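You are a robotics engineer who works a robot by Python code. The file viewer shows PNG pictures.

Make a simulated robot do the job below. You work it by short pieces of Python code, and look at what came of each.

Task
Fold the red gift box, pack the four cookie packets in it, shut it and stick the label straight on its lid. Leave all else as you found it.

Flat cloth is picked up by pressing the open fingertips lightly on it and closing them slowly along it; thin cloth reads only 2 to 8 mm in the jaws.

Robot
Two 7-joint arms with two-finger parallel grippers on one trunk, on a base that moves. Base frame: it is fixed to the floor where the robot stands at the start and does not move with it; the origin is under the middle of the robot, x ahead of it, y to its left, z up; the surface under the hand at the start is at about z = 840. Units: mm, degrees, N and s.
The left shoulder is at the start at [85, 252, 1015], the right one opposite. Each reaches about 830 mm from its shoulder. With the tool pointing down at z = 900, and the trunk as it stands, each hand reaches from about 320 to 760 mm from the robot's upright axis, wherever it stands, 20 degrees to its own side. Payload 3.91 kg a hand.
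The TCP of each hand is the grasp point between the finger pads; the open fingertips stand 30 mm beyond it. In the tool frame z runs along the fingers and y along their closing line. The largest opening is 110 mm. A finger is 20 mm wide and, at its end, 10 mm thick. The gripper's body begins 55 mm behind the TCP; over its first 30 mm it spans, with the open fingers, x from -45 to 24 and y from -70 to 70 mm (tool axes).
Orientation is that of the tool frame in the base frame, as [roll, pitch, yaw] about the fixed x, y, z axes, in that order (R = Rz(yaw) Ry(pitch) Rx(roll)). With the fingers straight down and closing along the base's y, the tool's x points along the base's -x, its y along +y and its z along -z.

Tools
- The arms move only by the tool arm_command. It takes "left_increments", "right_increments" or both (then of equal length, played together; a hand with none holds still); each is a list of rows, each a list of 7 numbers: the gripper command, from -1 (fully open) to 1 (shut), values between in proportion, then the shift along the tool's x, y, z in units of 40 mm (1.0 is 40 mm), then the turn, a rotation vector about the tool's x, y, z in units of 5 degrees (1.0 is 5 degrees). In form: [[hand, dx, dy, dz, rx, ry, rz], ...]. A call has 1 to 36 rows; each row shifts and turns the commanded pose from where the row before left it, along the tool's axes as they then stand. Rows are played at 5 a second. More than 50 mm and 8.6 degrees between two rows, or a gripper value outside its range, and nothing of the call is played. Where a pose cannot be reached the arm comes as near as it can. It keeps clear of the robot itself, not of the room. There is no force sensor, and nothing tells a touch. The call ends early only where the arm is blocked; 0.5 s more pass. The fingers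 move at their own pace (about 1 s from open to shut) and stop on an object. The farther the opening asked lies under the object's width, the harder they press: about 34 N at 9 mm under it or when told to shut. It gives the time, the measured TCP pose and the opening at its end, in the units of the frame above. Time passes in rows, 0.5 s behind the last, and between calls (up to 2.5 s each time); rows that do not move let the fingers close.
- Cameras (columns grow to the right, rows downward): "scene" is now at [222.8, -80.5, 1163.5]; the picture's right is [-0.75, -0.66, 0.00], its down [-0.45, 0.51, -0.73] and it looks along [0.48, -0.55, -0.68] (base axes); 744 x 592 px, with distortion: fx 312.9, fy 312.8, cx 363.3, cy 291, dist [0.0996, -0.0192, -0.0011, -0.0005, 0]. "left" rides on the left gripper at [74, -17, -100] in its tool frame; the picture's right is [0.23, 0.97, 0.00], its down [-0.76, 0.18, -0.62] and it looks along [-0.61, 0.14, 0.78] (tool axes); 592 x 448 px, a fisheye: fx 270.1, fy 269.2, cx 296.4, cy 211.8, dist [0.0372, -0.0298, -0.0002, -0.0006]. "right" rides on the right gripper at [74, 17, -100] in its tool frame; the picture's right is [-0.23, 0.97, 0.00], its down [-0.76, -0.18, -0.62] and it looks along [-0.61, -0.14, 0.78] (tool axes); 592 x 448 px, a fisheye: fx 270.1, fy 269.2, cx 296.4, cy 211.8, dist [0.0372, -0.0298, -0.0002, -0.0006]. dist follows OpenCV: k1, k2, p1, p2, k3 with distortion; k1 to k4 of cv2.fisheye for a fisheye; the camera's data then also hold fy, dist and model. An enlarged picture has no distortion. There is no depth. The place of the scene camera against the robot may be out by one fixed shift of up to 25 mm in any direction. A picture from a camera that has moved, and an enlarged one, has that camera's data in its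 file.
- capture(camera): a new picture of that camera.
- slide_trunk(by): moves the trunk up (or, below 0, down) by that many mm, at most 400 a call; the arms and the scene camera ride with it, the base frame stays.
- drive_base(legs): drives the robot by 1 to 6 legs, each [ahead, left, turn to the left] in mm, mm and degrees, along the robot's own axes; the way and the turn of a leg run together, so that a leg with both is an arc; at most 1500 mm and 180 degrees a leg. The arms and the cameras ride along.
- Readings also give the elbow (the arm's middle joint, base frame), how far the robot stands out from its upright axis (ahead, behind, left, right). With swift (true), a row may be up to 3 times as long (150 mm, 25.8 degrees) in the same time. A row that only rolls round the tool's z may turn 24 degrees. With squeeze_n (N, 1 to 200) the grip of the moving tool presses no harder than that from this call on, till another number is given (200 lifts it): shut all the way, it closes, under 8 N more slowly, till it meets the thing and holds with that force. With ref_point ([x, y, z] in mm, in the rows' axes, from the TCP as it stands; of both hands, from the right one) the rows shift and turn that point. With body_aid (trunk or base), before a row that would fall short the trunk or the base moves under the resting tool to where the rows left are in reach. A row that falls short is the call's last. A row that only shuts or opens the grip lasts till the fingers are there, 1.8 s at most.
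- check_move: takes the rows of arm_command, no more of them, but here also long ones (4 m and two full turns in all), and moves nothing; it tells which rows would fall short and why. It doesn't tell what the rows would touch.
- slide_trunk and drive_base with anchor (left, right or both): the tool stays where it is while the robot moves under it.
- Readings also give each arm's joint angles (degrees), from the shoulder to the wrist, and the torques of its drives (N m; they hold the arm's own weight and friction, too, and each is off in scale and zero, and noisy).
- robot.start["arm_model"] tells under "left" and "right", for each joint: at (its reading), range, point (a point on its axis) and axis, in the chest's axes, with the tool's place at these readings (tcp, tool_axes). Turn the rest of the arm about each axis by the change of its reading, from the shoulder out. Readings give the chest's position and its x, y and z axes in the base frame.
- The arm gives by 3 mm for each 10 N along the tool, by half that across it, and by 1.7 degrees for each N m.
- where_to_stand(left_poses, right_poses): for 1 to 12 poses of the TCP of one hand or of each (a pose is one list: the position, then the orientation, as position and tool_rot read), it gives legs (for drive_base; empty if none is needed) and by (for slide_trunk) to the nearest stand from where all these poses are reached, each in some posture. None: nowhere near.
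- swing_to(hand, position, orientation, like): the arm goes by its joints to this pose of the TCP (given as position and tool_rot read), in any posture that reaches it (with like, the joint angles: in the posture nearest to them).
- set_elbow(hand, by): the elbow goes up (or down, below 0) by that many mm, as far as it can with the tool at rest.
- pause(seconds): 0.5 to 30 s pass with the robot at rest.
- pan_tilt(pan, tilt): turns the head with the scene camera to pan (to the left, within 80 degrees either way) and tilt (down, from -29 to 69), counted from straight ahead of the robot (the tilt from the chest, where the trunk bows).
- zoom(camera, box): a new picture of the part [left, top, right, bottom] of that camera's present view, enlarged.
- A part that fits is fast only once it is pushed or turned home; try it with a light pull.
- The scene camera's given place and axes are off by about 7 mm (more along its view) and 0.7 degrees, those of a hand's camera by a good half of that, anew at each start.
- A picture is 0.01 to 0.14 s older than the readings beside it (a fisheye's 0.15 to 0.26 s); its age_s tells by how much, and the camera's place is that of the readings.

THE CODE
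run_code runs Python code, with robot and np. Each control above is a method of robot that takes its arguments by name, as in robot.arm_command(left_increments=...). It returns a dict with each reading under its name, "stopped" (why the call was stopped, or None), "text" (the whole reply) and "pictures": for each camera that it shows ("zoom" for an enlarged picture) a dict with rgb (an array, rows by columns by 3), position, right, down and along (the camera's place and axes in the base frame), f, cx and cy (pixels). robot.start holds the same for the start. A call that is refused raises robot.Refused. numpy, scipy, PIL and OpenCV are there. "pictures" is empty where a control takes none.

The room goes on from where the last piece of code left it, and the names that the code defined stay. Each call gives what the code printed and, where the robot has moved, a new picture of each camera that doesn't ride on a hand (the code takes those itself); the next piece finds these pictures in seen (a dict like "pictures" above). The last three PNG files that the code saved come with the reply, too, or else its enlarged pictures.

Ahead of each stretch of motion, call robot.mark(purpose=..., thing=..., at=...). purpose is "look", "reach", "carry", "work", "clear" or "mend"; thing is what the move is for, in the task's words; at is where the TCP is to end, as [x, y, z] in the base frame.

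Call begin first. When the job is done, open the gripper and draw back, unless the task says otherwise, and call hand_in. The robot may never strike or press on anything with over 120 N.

Request:
begin()

```text
The code runs in /workdir/runs/start0.
clock: 0.0
left_position: [483.3, -42.4, 1061.7]
left_tool_rot: [180.0, 0.0, -179.9]
left_opening: 110.1
left_joint angles: [143.5, 0.9, -72.1, 73.7, -76.1, 111.9, -101.6]
left_joint torques: [17.94, 3.54, 3.45, -1.35, 0.13, -0.27, -0.31]
left_elbow: [396.9, 228.0, 1127.5]
right_position: [376.9, -465.2, 1066.2]
right_tool_rot: [-180.0, 0.1, 180.0]
right_opening: 110.2
right_joint angles: [41.3, 113.4, 18.5, 105.9, 120.4, -105.7, 22.7]
right_joint torques: [7.78, 16.28, 4.84, -3.03, 0.13, -0.11, -0.02]
right_elbow: [96.4, -553.7, 1157.1]
trunk travel left (down, up): [-275.0, 239.0]
robot x, y, heading: [2.3, -0.2, 0.1]
stands out: [528.0, 319.0, 315.0, 629.0]
chest position: [68.6, -0.5, 1026.9]
chest axes: [[0.82, 0.0, -0.5723], [0.0, 1.0, 0.0], [0.5723, 0.0, 0.82]]
head pan, tilt: [-48.6, 42.8]
at 0 s; pictures: scene
```

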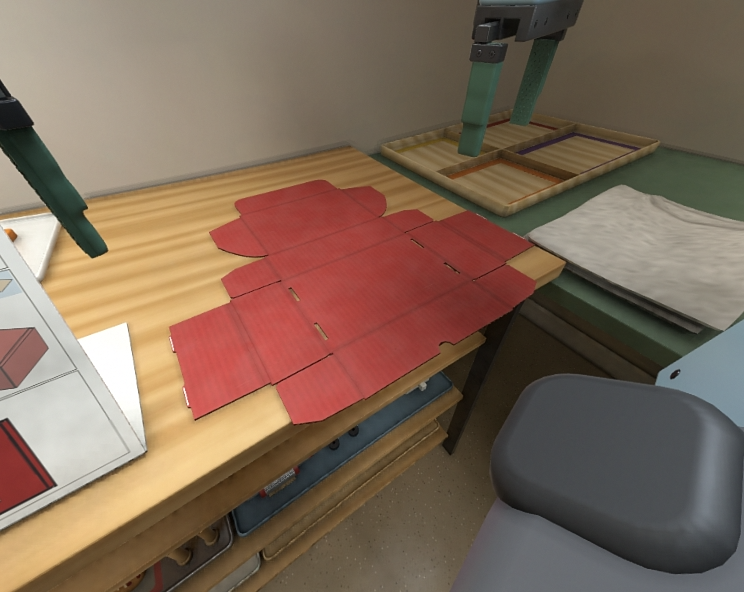

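```python
print({k:v for k,v in robot.start.items() if k not in ('pictures','text')})
print(robot.start['pictures'].keys())
from PIL import Image
import cv2
p=robot.start['pictures']['scene']
print({k:v for k,v in p.items() if k!='rgb'})
l=robot.capture(camera='left'); r=robot.capture(camera='right')
print(l.keys())
for n,c in (('left',l),('right',r)):
    q=c['pictures'][n]
    print({k:v for k,v in q.items() if k!='rgb'})
    Image.fromarray(q['rgb']).save(n+'.png')
```

```text
{'stopped': None, 'clock': 0.0, 'left_position': [483.3, -42.4, 1061.7], 'left_tool_rot': [180.0, 0.0, -179.9], 'left_opening': 110.1, 'left_joint angles': [143.5, 0.9, -72.1, 73.7, -76.1, 111.9, -101.6], 'left_joint torques': [17.94, 3.54, 3.45, -1.35, 0.13, -0.27, -0.31], 'left_elbow': [396.9, 228.0, 1127.5], 'right_position': [376.9, -465.2, 1066.2], 'right_tool_rot': [-180.0, 0.1, 180.0], 'right_opening': 110.2, 'right_joint angles': [41.3, 113.4, 18.5, 105.9, 120.4, -105.7, 22.7], 'right_joint torques': [7.78, 16.28, 4.84, -3.03, 0.13, -0.11, -0.02], 'right_elbow': [96.4, -553.7, 1157.1], 'trunk travel left (down, up)': [-275.0, 239.0], 'robot x, y, heading': [2.3, -0.2, 0.1], 'stands out': [528.0, 319.0, 315.0, 629.0], 'chest position': [68.6, -0.5, 1026.9], 'chest axes': [[0.82, 0.0, -0.5723], [0.0, 1.0, 0.0], [0.5723, 0.0, 0.82]], 'head pan, tilt': [-48.6, 42.8], 'arm_model': {'left': {'at': [143.48, 0.94, -72.11, 73.67, -76.13, 111.95, -101.62], 'range': [[-66.0, 170.0], [-23.0, 147.0], [-147.0, 147.0], [2.0, 144.0], [-164.0, 164.0], [-115.0, 115.0], [-172.0, 172.0]], 'point': [[20.0, 182.0, 0.0], [20.0, 252.0, 0.0], [79.4, 253.6, 80.2], [210.9, 228.9, 273.3], [224.1, 148.1, 335.4], [211.4, -41.7, 421.8], [242.9, -41.7, 376.7]], 'axis': [[0.0, -1.0, 0.0], [-0.8036, 0.0, 0.5951], [-0.595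, -0.0165, -0.8035], [0.7678, -0.3071, -0.5623], [0.0606, 0.9085, -0.4135], [0.8033, 0.2015, 0.5605], [-0.5722, 0.0, 0.8201]], 'slides': [False, False, False, False, False, False, False], 'tcp': [320.1, -41.7, 266.0], 'tool_axes': [[-0.8201, 0.0, -0.5722], [0.0, 1.0, 0.0], [0.5722, 0.0, -0.8201]]}, 'right': {'at': [41.28, 113.38, 18.53, 105.85, 120.38, -105.75, 22.72], 'range': [[-66.0, 170.0], [-23.0, 147.0], [-147.0, 147.0], [2.0, 144.0], [-164.0, 164.0], [-115.0, 115.0], [-172.0, 172.0]], 'point': [[20.0, -182.0, 0.0], [20.0, -252.0, 0.0], [-6.1, -343.6, 29.8], [-51.5, -553.7, 124.6], [1.4, -542.6, 212.0], [120.8, -464.9, 364.7], [152.4, -464.9, 319.7]], 'axis': [[0.0, -1.0, 0.0], [-0.7515, 0.0, -0.6598], [-0.2618, -0.9179, 0.2982], [-0.813, 0.3763, 0.4443], [0.5718, 0.372, 0.7312], [0.3165, -0.9223, 0.2218], [0.5733, -0.0003, -0.8193]], 'slides': [False, False, False, False, False, False, False], 'tcp': [229.8, -464.9, 209.1], 'tool_axes': [[-0.8193, -0.0003, -0.5733], [-0.0001, 1.0, -0.0004], [0.5733, -0.0003, -0.8193]]}}}
dict_keys(['scene', 'right', 'left'])
{'position': array([ 222.8,  -80.5, 1163.5]), 'right': array([-0.7506, -0.6608,  0.    ]), 'down': array([-0.4494,  0.5105, -0.7331]), 'along': array([ 0.4844, -0.5503, -0.6801]), 'f': 312.9, 'cx': 363.3, 'cy': 291.0, 'fy': 312.8, 'dist': array([ 0.0996, -0.0192, -0.0011, -0.0005,  0.    ]), 'model': 'radial', 'age_s': 0.043}
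dict_keys(['stopped', 'text', 'taken', 'pictures'])
{'position': array([ 410.2,  -59.1, 1161.5]), 'right': array([-0.2261,  0.9741,  0.001 ]), 'down': array([0.7615, 0.1762, 0.6238]), 'along': array([ 0.6075,  0.1418, -0.7815]), 'f': 270.1, 'cx': 296.4, 'cy': 211.8, 'fy': 269.2, 'dist': array([ 0.0372, -0.0298, -0.0002, -0.0006]), 'model': 'fisheye', 'age_s': 0.18}
{'position': array([ 303.9, -446.4, 1167.1]), 'right': array([ 2.254e-01,  9.742e-01, -5.000e-04]), 'down': array([ 0.7607, -0.1757,  0.6249]), 'along': array([ 0.6087, -0.1412, -0.7807]), 'f': 270.1, 'cx': 296.4, 'cy': 211.8, 'fy': 269.2, 'dist': array([ 0.0372, -0.0298, -0.0002, -0.0006]), 'model': 'fisheye', 'age_s': 0.196}
at 0 s; pictures: left.png, right.png
```

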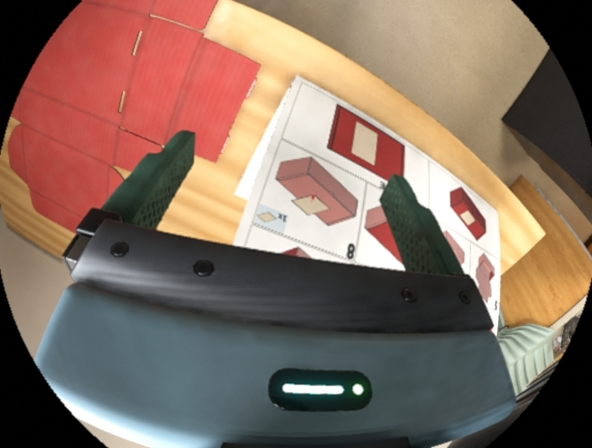

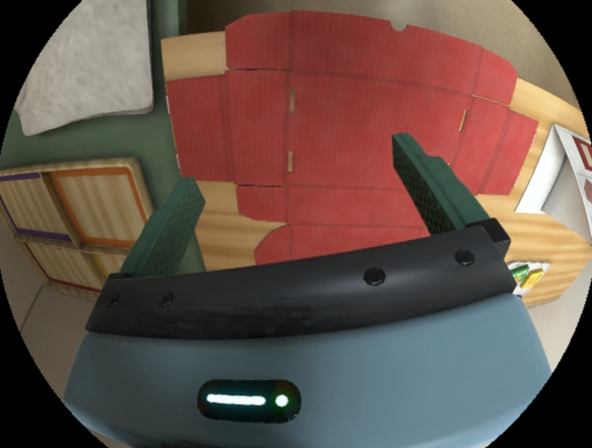

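```python
s0=seen['scene'] if 'seen' in globals() and seen else robot.start['pictures']['scene']
S0=robot.start['pictures']['scene']
Z0={}
for i,b in enumerate([[150,130,400,330],[330,130,580,330],[140,260,390,460],[330,230,580,430]]):
    z=robot.zoom(camera='scene',box=b)['pictures']['zoom']; Z0[i]=z
    Image.fromarray(z['rgb']).save(f'z0_{i}.png')
    print({k:v for k,v in z.items() if k!='rgb'}, z['rgb'].shape)
robot.mark(purpose='look',thing='instruction card, cookie packets and label',at=[483,-42,1062])
r=robot.pan_tilt(pan=10,tilt=35)
print(r['text'])
```

```text
{'position': array([ 222.8,  -80.5, 1163.5]), 'right': array([-0.7506, -0.6608,  0.    ]), 'down': array([-0.4494,  0.5105, -0.7331]), 'along': array([ 0.4844, -0.5503, -0.6801]), 'f': 943.1, 'cx': 625.6, 'cy': 472.8, 'age_s': 0.043} (590, 744, 3)
{'position': array([ 222.8,  -80.5, 1163.5]), 'right': array([-0.7506, -0.6608,  0.    ]), 'down': array([-0.4494,  0.5105, -0.7331]), 'along': array([ 0.4844, -0.5503, -0.6801]), 'f': 943.1, 'cx': 107.9, 'cy': 472.8, 'age_s': 0.043} (590, 744, 3)
{'position': array([ 222.8,  -80.5, 1163.5]), 'right': array([-0.7506, -0.6608,  0.    ]), 'down': array([-0.4494,  0.5105, -0.7331]), 'along': array([ 0.4844, -0.5503, -0.6801]), 'f': 942.8, 'cx': 653.9, 'cy': 93.1, 'age_s': 0.043} (590, 744, 3)
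{'position': array([ 222.8,  -80.5, 1163.5]), 'right': array([-0.7506, -0.6608,  0.    ]), 'down': array([-0.4494,  0.5105, -0.7331]), 'along': array([ 0.4844, -0.5503, -0.6801]), 'f': 936.2, 'cx': 109.9, 'cy': 181.3, 'age_s': 0.043} (590, 744, 3)
clock: 1.7
left_position: [483.3, -42.4, 1061.7]
left_tool_rot: [180.0, 0.0, -179.9]
left_opening: 110.1
left_joint angles: [143.5, 0.9, -72.1, 73.7, -76.1, 111.9, -101.6]
left_joint torques: [18.01, 3.46, 3.57, -1.79, 0.15, -0.29, -0.33]
left_elbow: [396.9, 228.0, 1127.5]
right_position: [376.9, -465.2, 1066.2]
right_tool_rot: [-180.0, 0.1, 180.0]
right_opening: 110.2
right_joint angles: [41.3, 113.4, 18.5, 105.9, 120.4, -105.7, 22.7]
right_joint torques: [7.78, 16.24, 4.89, -3.09, 0.14, -0.09, -0.03]
right_elbow: [96.4, -553.7, 1157.1]
trunk travel left (down, up): [-275.0, 239.0]
robot x, y, heading: [2.3, -0.2, 0.1]
stands out: [528.0, 319.0, 315.0, 629.0]
chest position: [68.6, -0.5, 1026.9]
chest axes: [[0.82, 0.0, -0.5723], [0.0, 1.0, 0.0], [0.5723, 0.0, 0.82]]
head pan, tilt: [10.0, 35.0]
at 2 s; pictures: scene, z0_1.png, z0_2.png, z0_3.png
```

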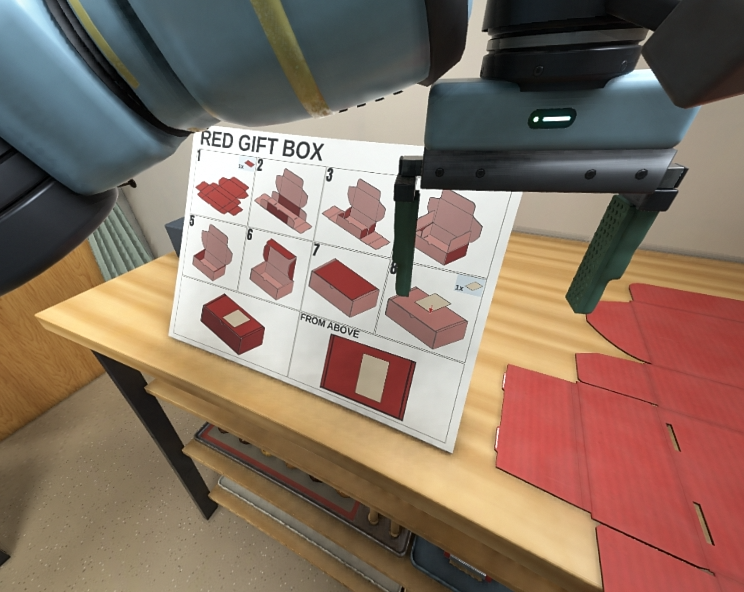

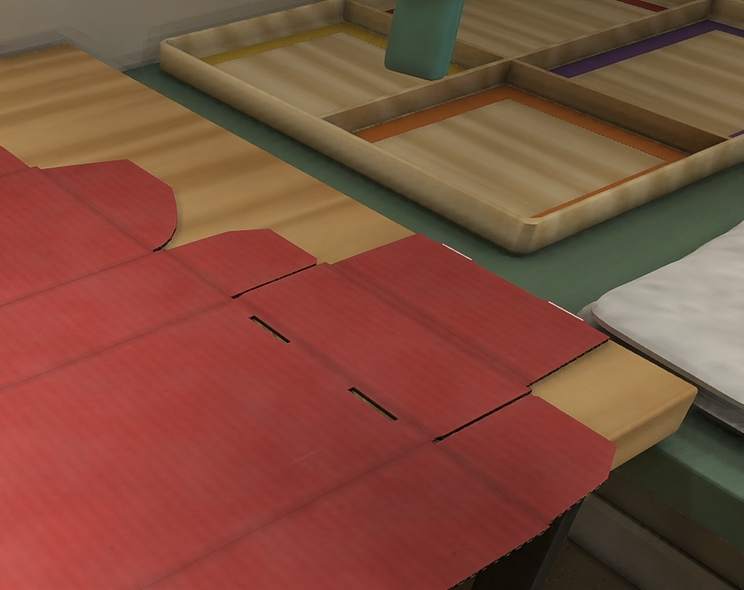

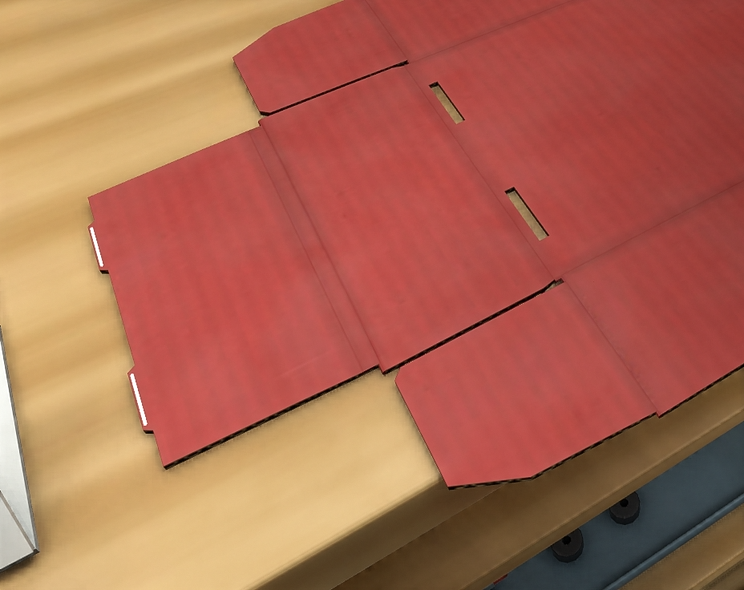

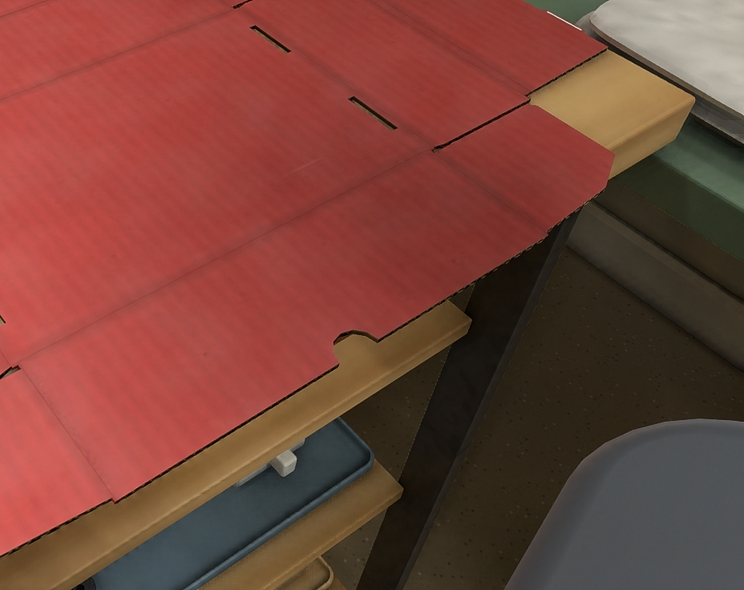

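```python
S1=seen['scene']
Z1={}
for i,b in enumerate([[180,135,340,255],[310,150,500,290],[165,210,345,370]]):
    z=robot.zoom(camera='scene',box=b)['pictures']['zoom']; Z1[i]=z
    Image.fromarray(z['rgb']).save(f'z1_{i}.png')
```

```text
at 2 s; pictures: z1_0.png, z1_1.png, z1_2.png
```

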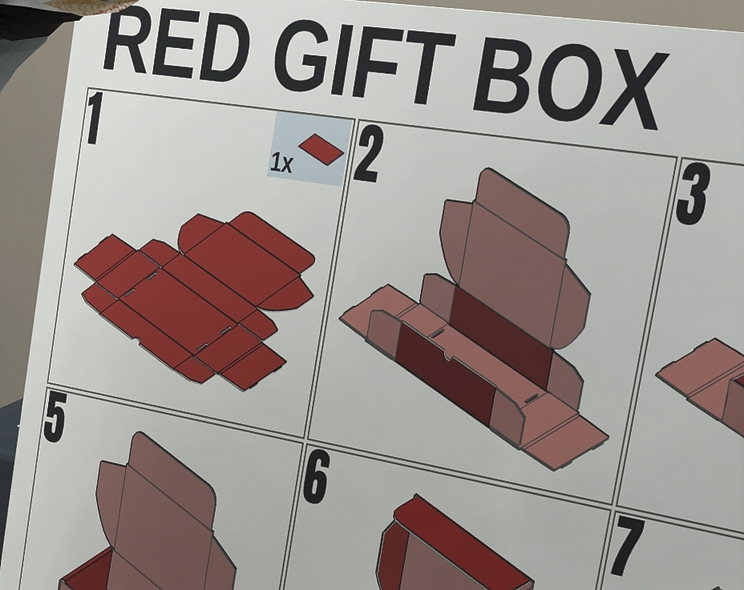

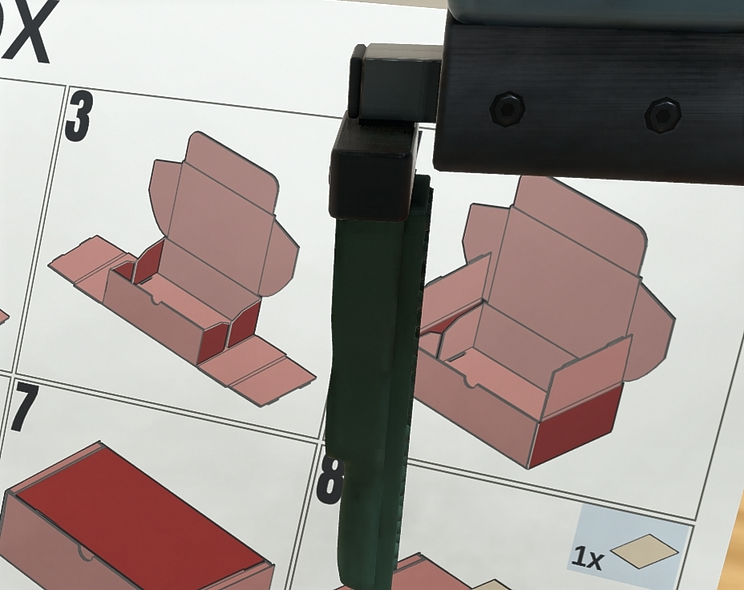

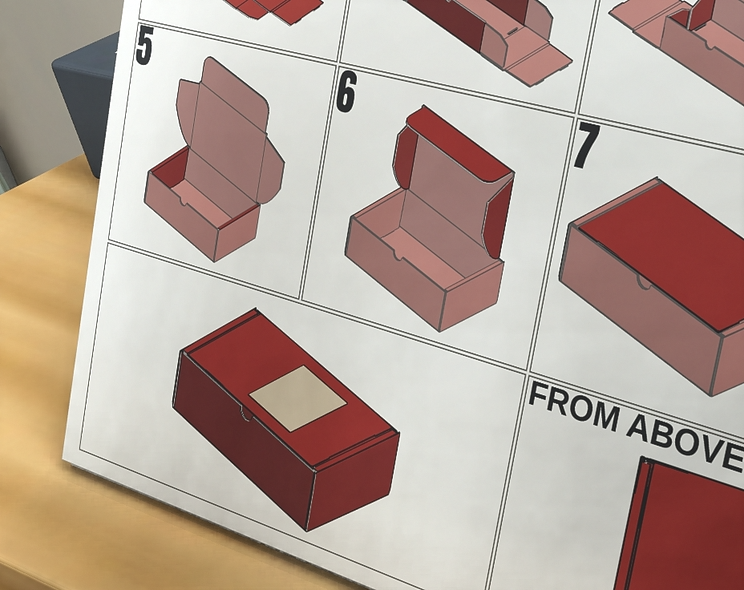

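```python
for i,b in enumerate([[290,245,500,375],[295,305,475,445],[245,155,345,240]]):
    z=robot.zoom(camera='scene',box=b)['pictures']['zoom']; Z1[3+i]=z
    Image.fromarray(z['rgb']).save(f'z1_{3+i}.png')
```

```text
at 2 s; pictures: z1_3.png, z1_4.png, z1_5.png
```

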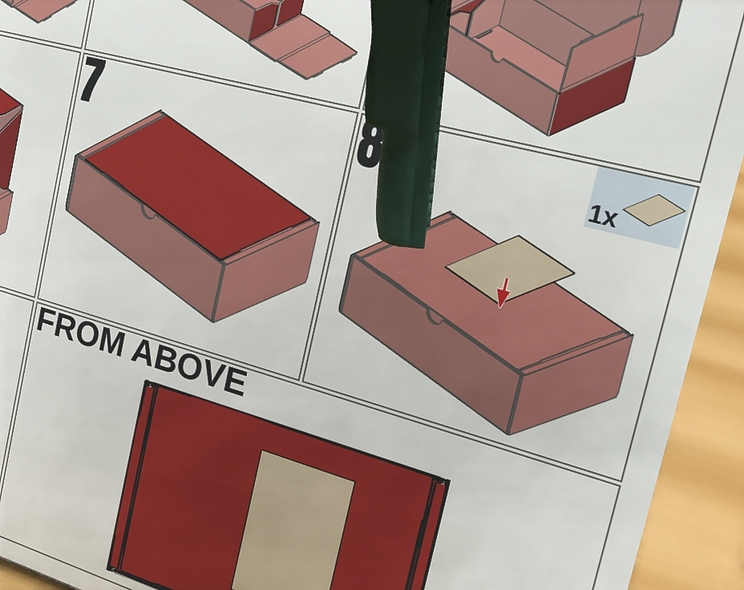

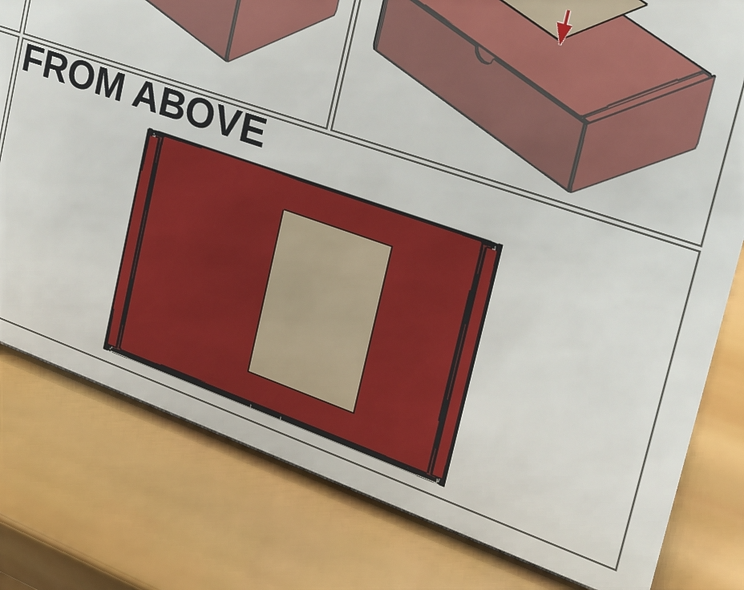

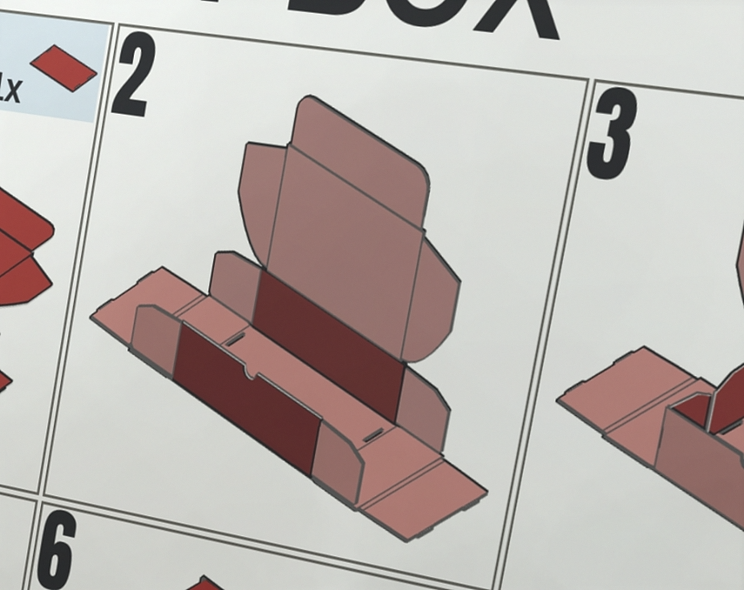

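```python
import numpy as np, cv2
from PIL import Image, ImageDraw
from scipy.spatial.transform import Rotation as Rot
np.set_printoptions(precision=2,suppress=True,linewidth=160)
def camR(c): 
    R=np.array([c['right'],c['down'],c['along']],float).T
    u,s,vt=np.linalg.svd(R); return u@vt
def proj(c,P):
    P=np.atleast_2d(np.array(P,float)); X=(P-np.array(c['position']))@camR(c)
    f=c['f']; fy=c.get('fy',f); m=c.get('model',None)
    if m=='fisheye':
        r=np.hypot(X[:,0],X[:,1]); th=np.arctan2(r,X[:,2]); k=c['dist']
        td=th*(1+k[0]*th**2+k[1]*th**4+k[2]*th**6+k[3]*th**8)
        s=td/np.maximum(r,1e-9); x=X[:,0]*s; y=X[:,1]*s
        bad=th>1.45
    else:
        z=np.maximum(X[:,2],1e-3); x=X[:,0]/z; y=X[:,1]/z; bad=X[:,2]<=1
        if m=='radial':
            k1,k2,p1,p2,k3=c['dist']; r2=x*x+y*y; bad=bad|(r2>3.2)
            g=1+k1*r2+k2*r2**2+k3*r2**3
            x,y=x*g+2*p1*x*y+p2*(r2+2*x*x), y*g+p1*(r2+2*y*y)+2*p2*x*y
    uv=np.c_[f*x+c['cx'],fy*y+c['cy']]; uv[bad]=-1e4
    return uv
def ray(c,uv):
    uv=np.atleast_2d(np.array(uv,float)); f=c['f']; fy=c.get('fy',f); m=c.get('model',None)
    x=(uv[:,0]-c['cx'])/f; y=(uv[:,1]-c['cy'])/fy
    if m=='fisheye':
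        td=np.hypot(x,y); th=td.copy(); k=c['dist']
        for _ in range(30): th=td/(1+k[0]*th**2+k[1]*th**4+k[2]*th**6+k[3]*th**8)
        s=np.sin(th)/np.maximum(td,1e-9); d=np.c_[x*s,y*s,np.cos(th)]
    else:
        if m=='radial':
            k1,k2,p1,p2,k3=c['dist']; x0,y0=x.copy(),y.copy()
            for _ in range(40):
                r2=x*x+y*y; g=1+k1*r2+k2*r2**2+k3*r2**3
                x,y=(x0-(2*p1*x*y+p2*(r2+2*x*x)))/g,(y0-(p1*(r2+2*y*y)+2*p2*x*y))/g
        d=np.c_[x,y,np.ones_like(x)]; d/=np.linalg.norm(d,axis=1)[:,None]
    return d@camR(c).T
def onz(c,uv,z):
    d=ray(c,uv); o=np.array(c['position']); t=(z-o[2])/d[:,2]; return o+d*t[:,None]
def onplane(c,uv,p,n):
    d=ray(c,uv); o=np.array(c['position']); n=np.array(n,float); t=((np.array(p)-o)@n)/(d@n); return o+d*t[:,None]
def tri(obs):
    A=np.zeros((3,3)); b=np.zeros(3); L=[]
    for c,uv in obs:
        d=ray(c,uv)[0]; o=np.array(c['position']); M=np.eye(3)-np.outer(d,d); A+=M; b+=M@o; L.append((M,o))
    p=np.linalg.solve(A,b); return p,[round(float(np.linalg.norm(M@(p-o))),1) for M,o in L]
def ortho(c,z,xr=(250,850),yr=(-750,-50),s=1.5,grid=50):
    # picture up = +x, picture left = +y
    W=int((yr[1]-yr[0])*s); H=int((xr[1]-xr[0])*s)
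    U,V=np.meshgrid(np.arange(W),np.arange(H))
    P=np.c_[xr[1]-V.ravel()/s, yr[1]-U.ravel()/s, np.full(U.size,z)]
    uv=proj(c,P).astype(np.float32)
    im=cv2.remap(c['rgb'],uv[:,0].reshape(H,W),uv[:,1].reshape(H,W),cv2.INTER_CUBIC)
    if grid:
        for x in range(int(np.ceil(xr[0]/grid)*grid),int(xr[1])+1,grid):
            v=int((xr[1]-x)*s); cv2.putText(im,str(x),(2,v-2),0,0.4,(0,255,255),1)
            for y in range(int(np.ceil(yr[0]/grid)*grid),int(yr[1])+1,grid):
                u=int((yr[1]-y)*s); cv2.drawMarker(im,(u,v),(0,255,255),cv2.MARKER_CROSS,6,1)
        for y in range(int(np.ceil(yr[0]/grid)*grid),int(yr[1])+1,grid):
            u=int((yr[1]-y)*s); cv2.putText(im,str(y),(u+2,12),0,0.4,(0,255,255),1)
    return im
def save(im,n): Image.fromarray(im).save(n+'.png')
R0=robot.start['pictures']['right']; L0=robot.start['pictures']['left']
save(ortho(S0,842),'o_s0'); save(ortho(R0,842),'o_r0'); save(ortho(L0,842),'o_l0')
```

```text
at 2 s; pictures: o_s0.png, o_r0.png, o_l0.png
```

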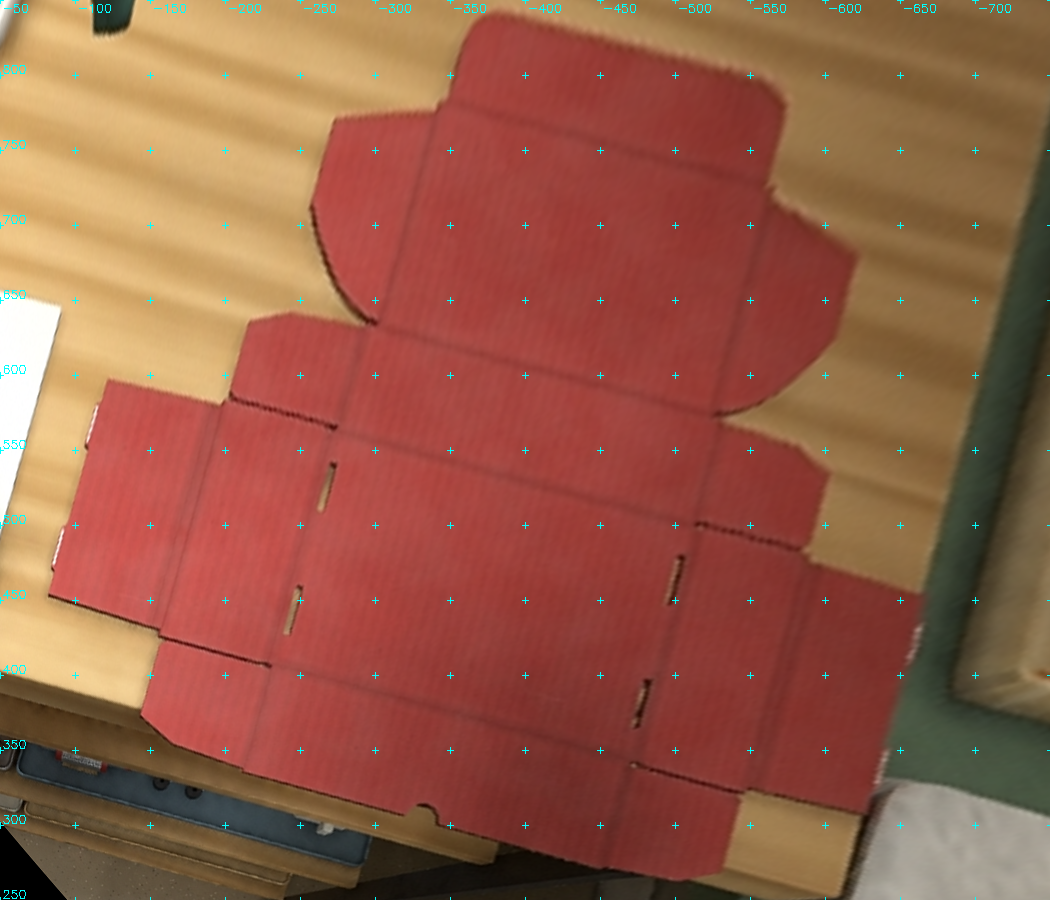

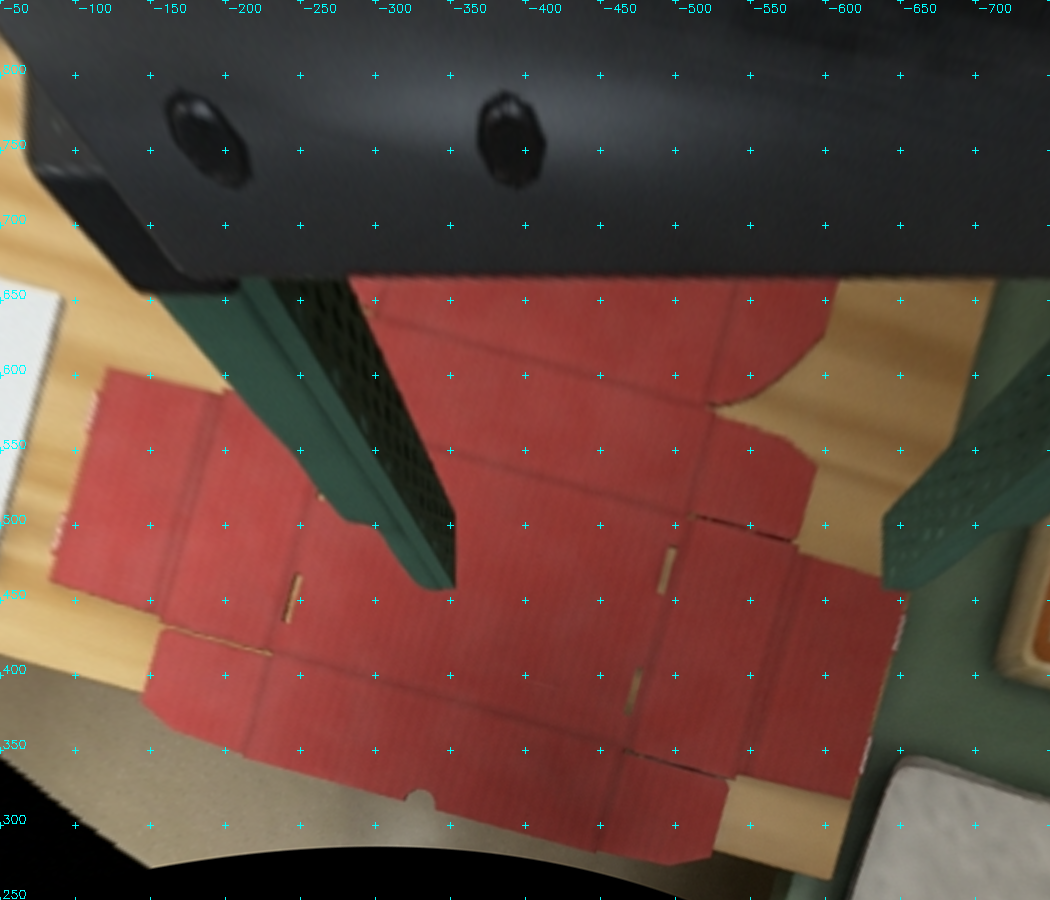

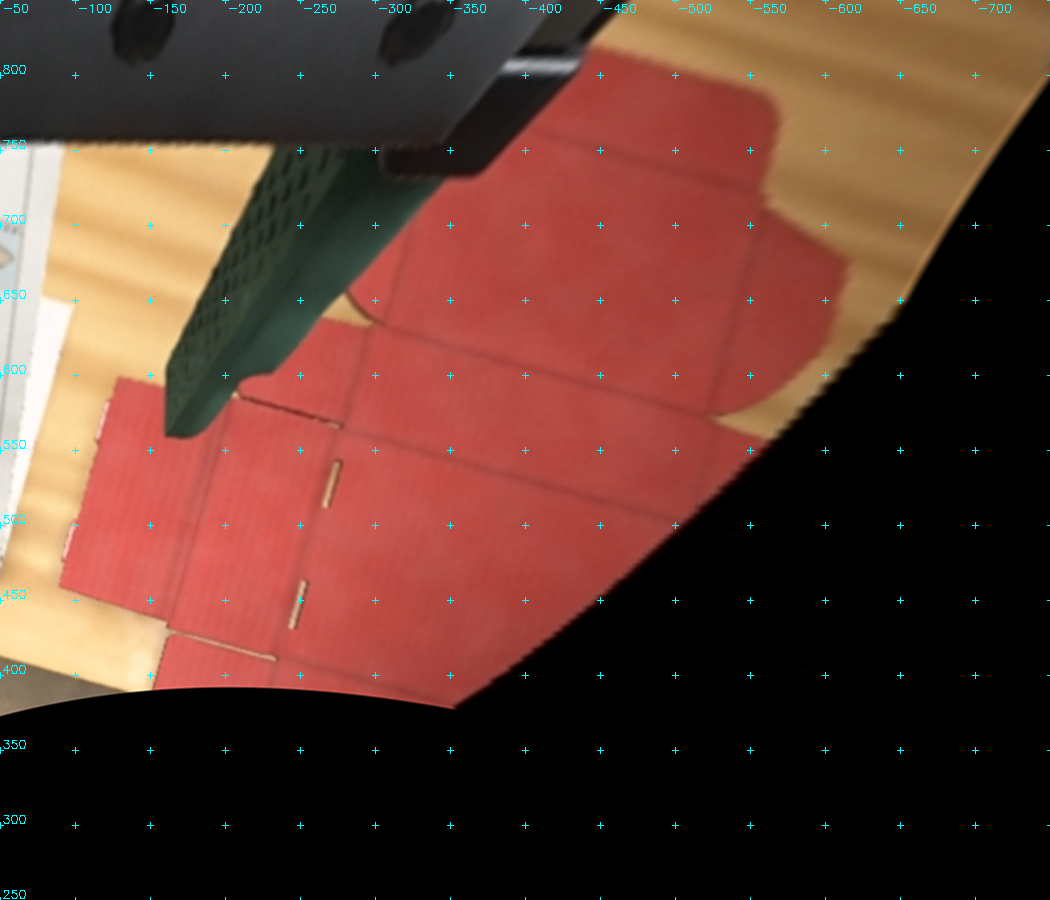

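```python
z=robot.zoom(camera='right',box=[480,200,592,330])['pictures']['zoom']; save(z['rgb'],'a'); ZR_tray=z
z=robot.zoom(camera='left',box=[440,100,592,400])['pictures']['zoom']; save(z['rgb'],'b')
z=robot.zoom(camera='scene',box=[0,130,300,400])['pictures']['zoom']; save(z['rgb'],'c')
```

```text
at 2 s; pictures: a.png, b.png, c.png
```

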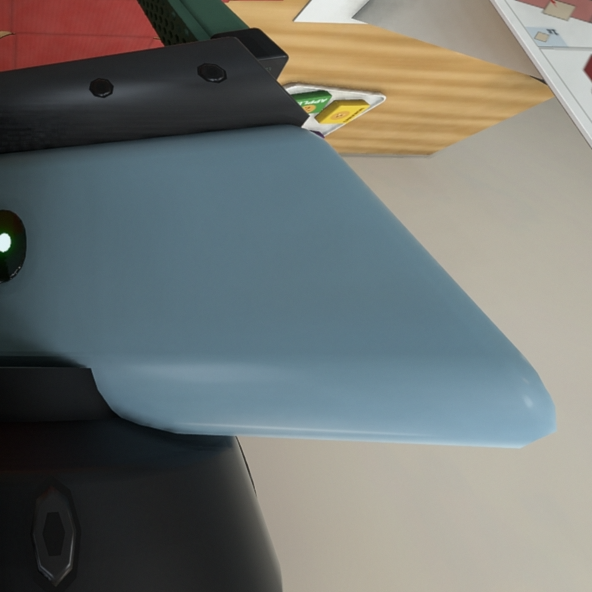

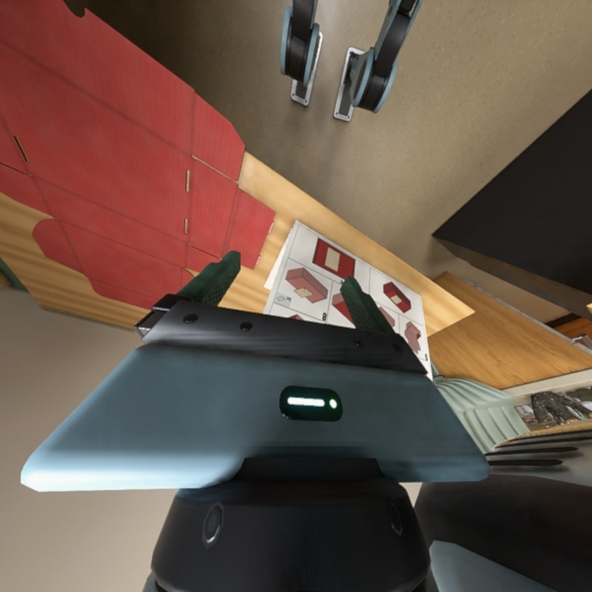

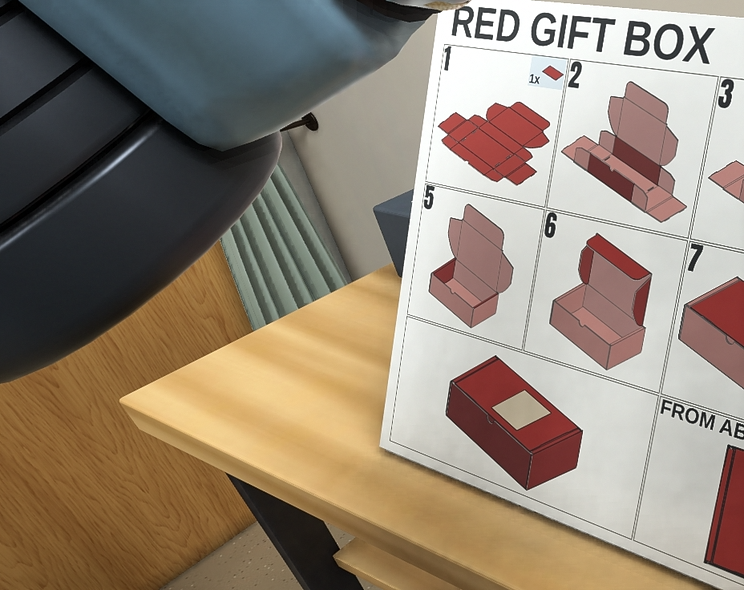

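```python
robot.mark(purpose='look',thing='room in front of the red gift box',at=[377,-465,1066])
r=robot.pan_tilt(pan=-65,tilt=55)
S2=robot.capture(camera='scene')['pictures']['scene']
print(S2['position'],S2['along'])
# refine table height from the two hand cameras and the head
```

```text
[ 190.3  -82.5 1142.2] [ 0.24 -0.52 -0.82]
at 4 s; pictures: scene
```

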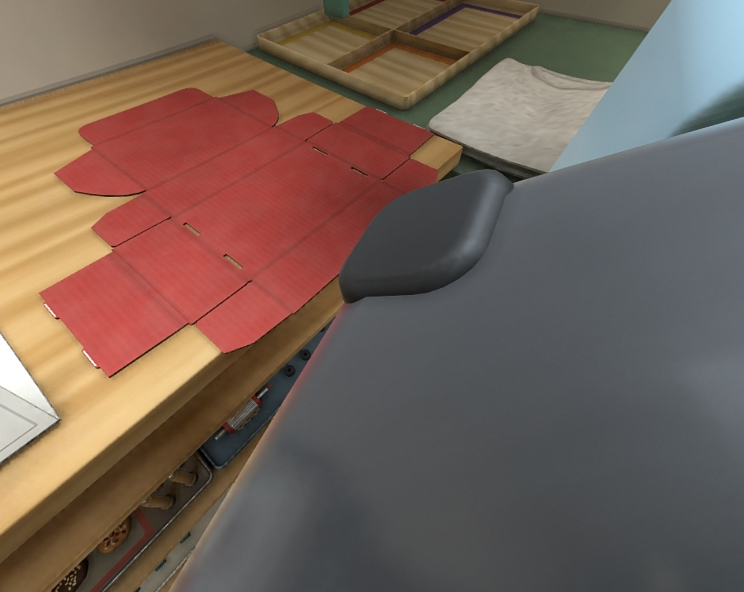

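```python
z=robot.zoom(camera='right',box=[0,0,592,448])['pictures']['zoom']; save(z['rgb'],'a'); ZRw=z
print({k:v for k,v in z.items() if k!='rgb'})
z=robot.zoom(camera='right',box=[0,0,200,200])['pictures']['zoom']; save(z['rgb'],'b'); ZRw2=z
print({k:v for k,v in z.items() if k!='rgb'})
z=robot.zoom(camera='right',box=[150,0,450,230])['pictures']['zoom']; save(z['rgb'],'c'); ZRc=z
print({k:v for k,v in z.items() if k!='rgb'})
```

```text
{'position': array([ 303.9, -446.4, 1167.1]), 'right': array([ 0.23,  0.97, -0.  ]), 'down': array([ 0.76, -0.18,  0.62]), 'along': array([ 0.61, -0.14, -0.78]), 'f': 138.0, 'cx': 295.8, 'cy': 295.8, 'age_s': 0.185}
{'position': array([ 303.9, -446.4, 1167.1]), 'right': array([ 0.23,  0.97, -0.  ]), 'down': array([ 0.76, -0.18,  0.62]), 'along': array([ 0.61, -0.14, -0.78]), 'f': 282.0, 'cx': 604.6, 'cy': 604.6, 'age_s': 0.185}
{'position': array([ 303.9, -446.4, 1167.1]), 'right': array([ 0.23,  0.97, -0.  ]), 'down': array([ 0.76, -0.18,  0.62]), 'along': array([ 0.61, -0.14, -0.78]), 'f': 363.3, 'cx': 286.2, 'cy': 493.6, 'age_s': 0.185}
at 4 s; pictures: a.png, b.png, c.png
```

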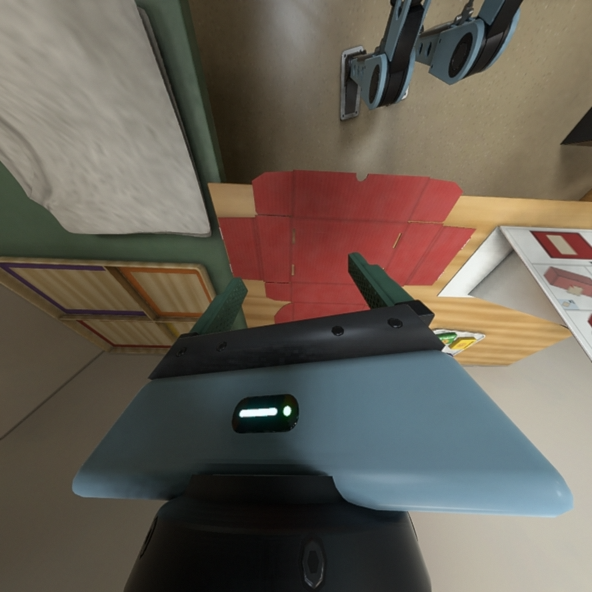

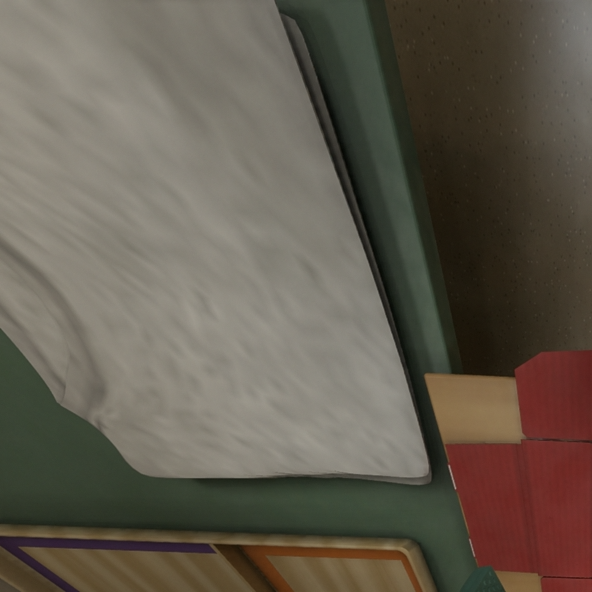

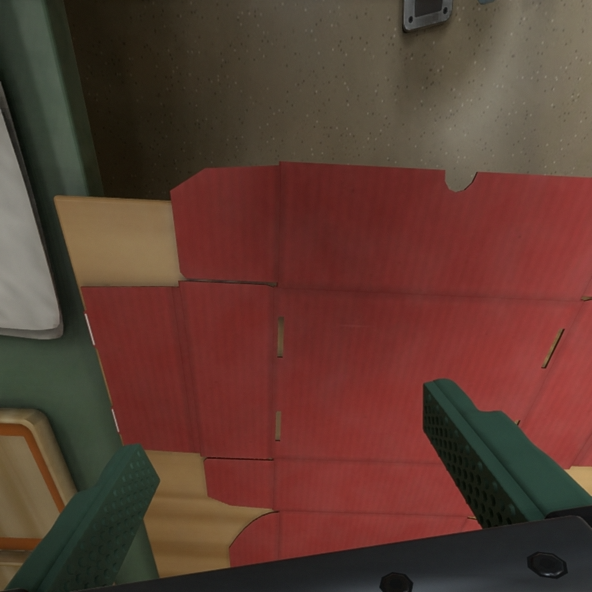

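```python
def Rz(a): return Rot.from_euler('z',a,degrees=True).as_matrix()
def Ry(a): return Rot.from_euler('y',a,degrees=True).as_matrix()
def Rx(a): return Rot.from_euler('x',a,degrees=True).as_matrix()
class Fr:
    def __init__(s,o,a): s.o=np.array(o,float); s.a=a; s.R=Rz(a)
    def w(s,p): return np.array(p,float)@s.R.T+s.o
    def l(s,p): return (np.array(p,float)-s.o)@s.R
def orthoF(cs,F,z,xr,yr,s=2,grid=20,lab=1):
    if isinstance(cs,dict): cs=[cs]
    W=int((yr[1]-yr[0])*s); H=int((xr[1]-xr[0])*s)
    U,V=np.meshgrid(np.arange(W),np.arange(H))
    P=F.w(np.c_[xr[1]-V.ravel()/s, yr[1]-U.ravel()/s, np.full(U.size,z)])
    im=np.zeros((H,W,3),np.uint8)
    for c in cs:
        uv=proj(c,P).astype(np.float32); h,w=c['rgb'].shape[:2]
        ok=((uv[:,0]>=1)&(uv[:,0]<w-2)&(uv[:,1]>=1)&(uv[:,1]<h-2)).reshape(H,W)
        t=cv2.remap(c['rgb'],uv[:,0].reshape(H,W),uv[:,1].reshape(H,W),cv2.INTER_CUBIC); im[ok]=t[ok]
    if grid:
        xs=range(int(np.ceil(xr[0]/grid)*grid),int(xr[1])+1,grid); ys=range(int(np.ceil(yr[0]/grid)*grid),int(yr[1])+1,grid)
        for x in xs:
            v=int((xr[1]-x)*s); cv2.putText(im,str(x),(2,v+4),0,0.35,(0,255,255),1)
            for y in ys: cv2.circle(im,(int((yr[1]-y)*s),v),1,(0,255,255),-1)
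        for y in ys:
            if (y//grid)%lab==0: cv2.putText(im,str(y),(int((yr[1]-y)*s)-12,12),0,0.35,(0,255,255),1)
    return im
B0=Fr([459,-372,840],-15.3)
save(orthoF([S0,Z0[0],Z0[1],Z0[3],Z0[2]],Fr([453,-370,840],-15.3),2,(-180,400),(-320,320),s=2,lab=2),'a')
save(orthoF([R0,ZRc],B0,2,(-180,220),(-320,320),s=2,lab=2),'b')
save(orthoF([L0],B0,2,(-180,400),(-320,320),s=2,lab=2),'c')
```

```text
at 4 s; pictures: a.png, b.png, c.png
```

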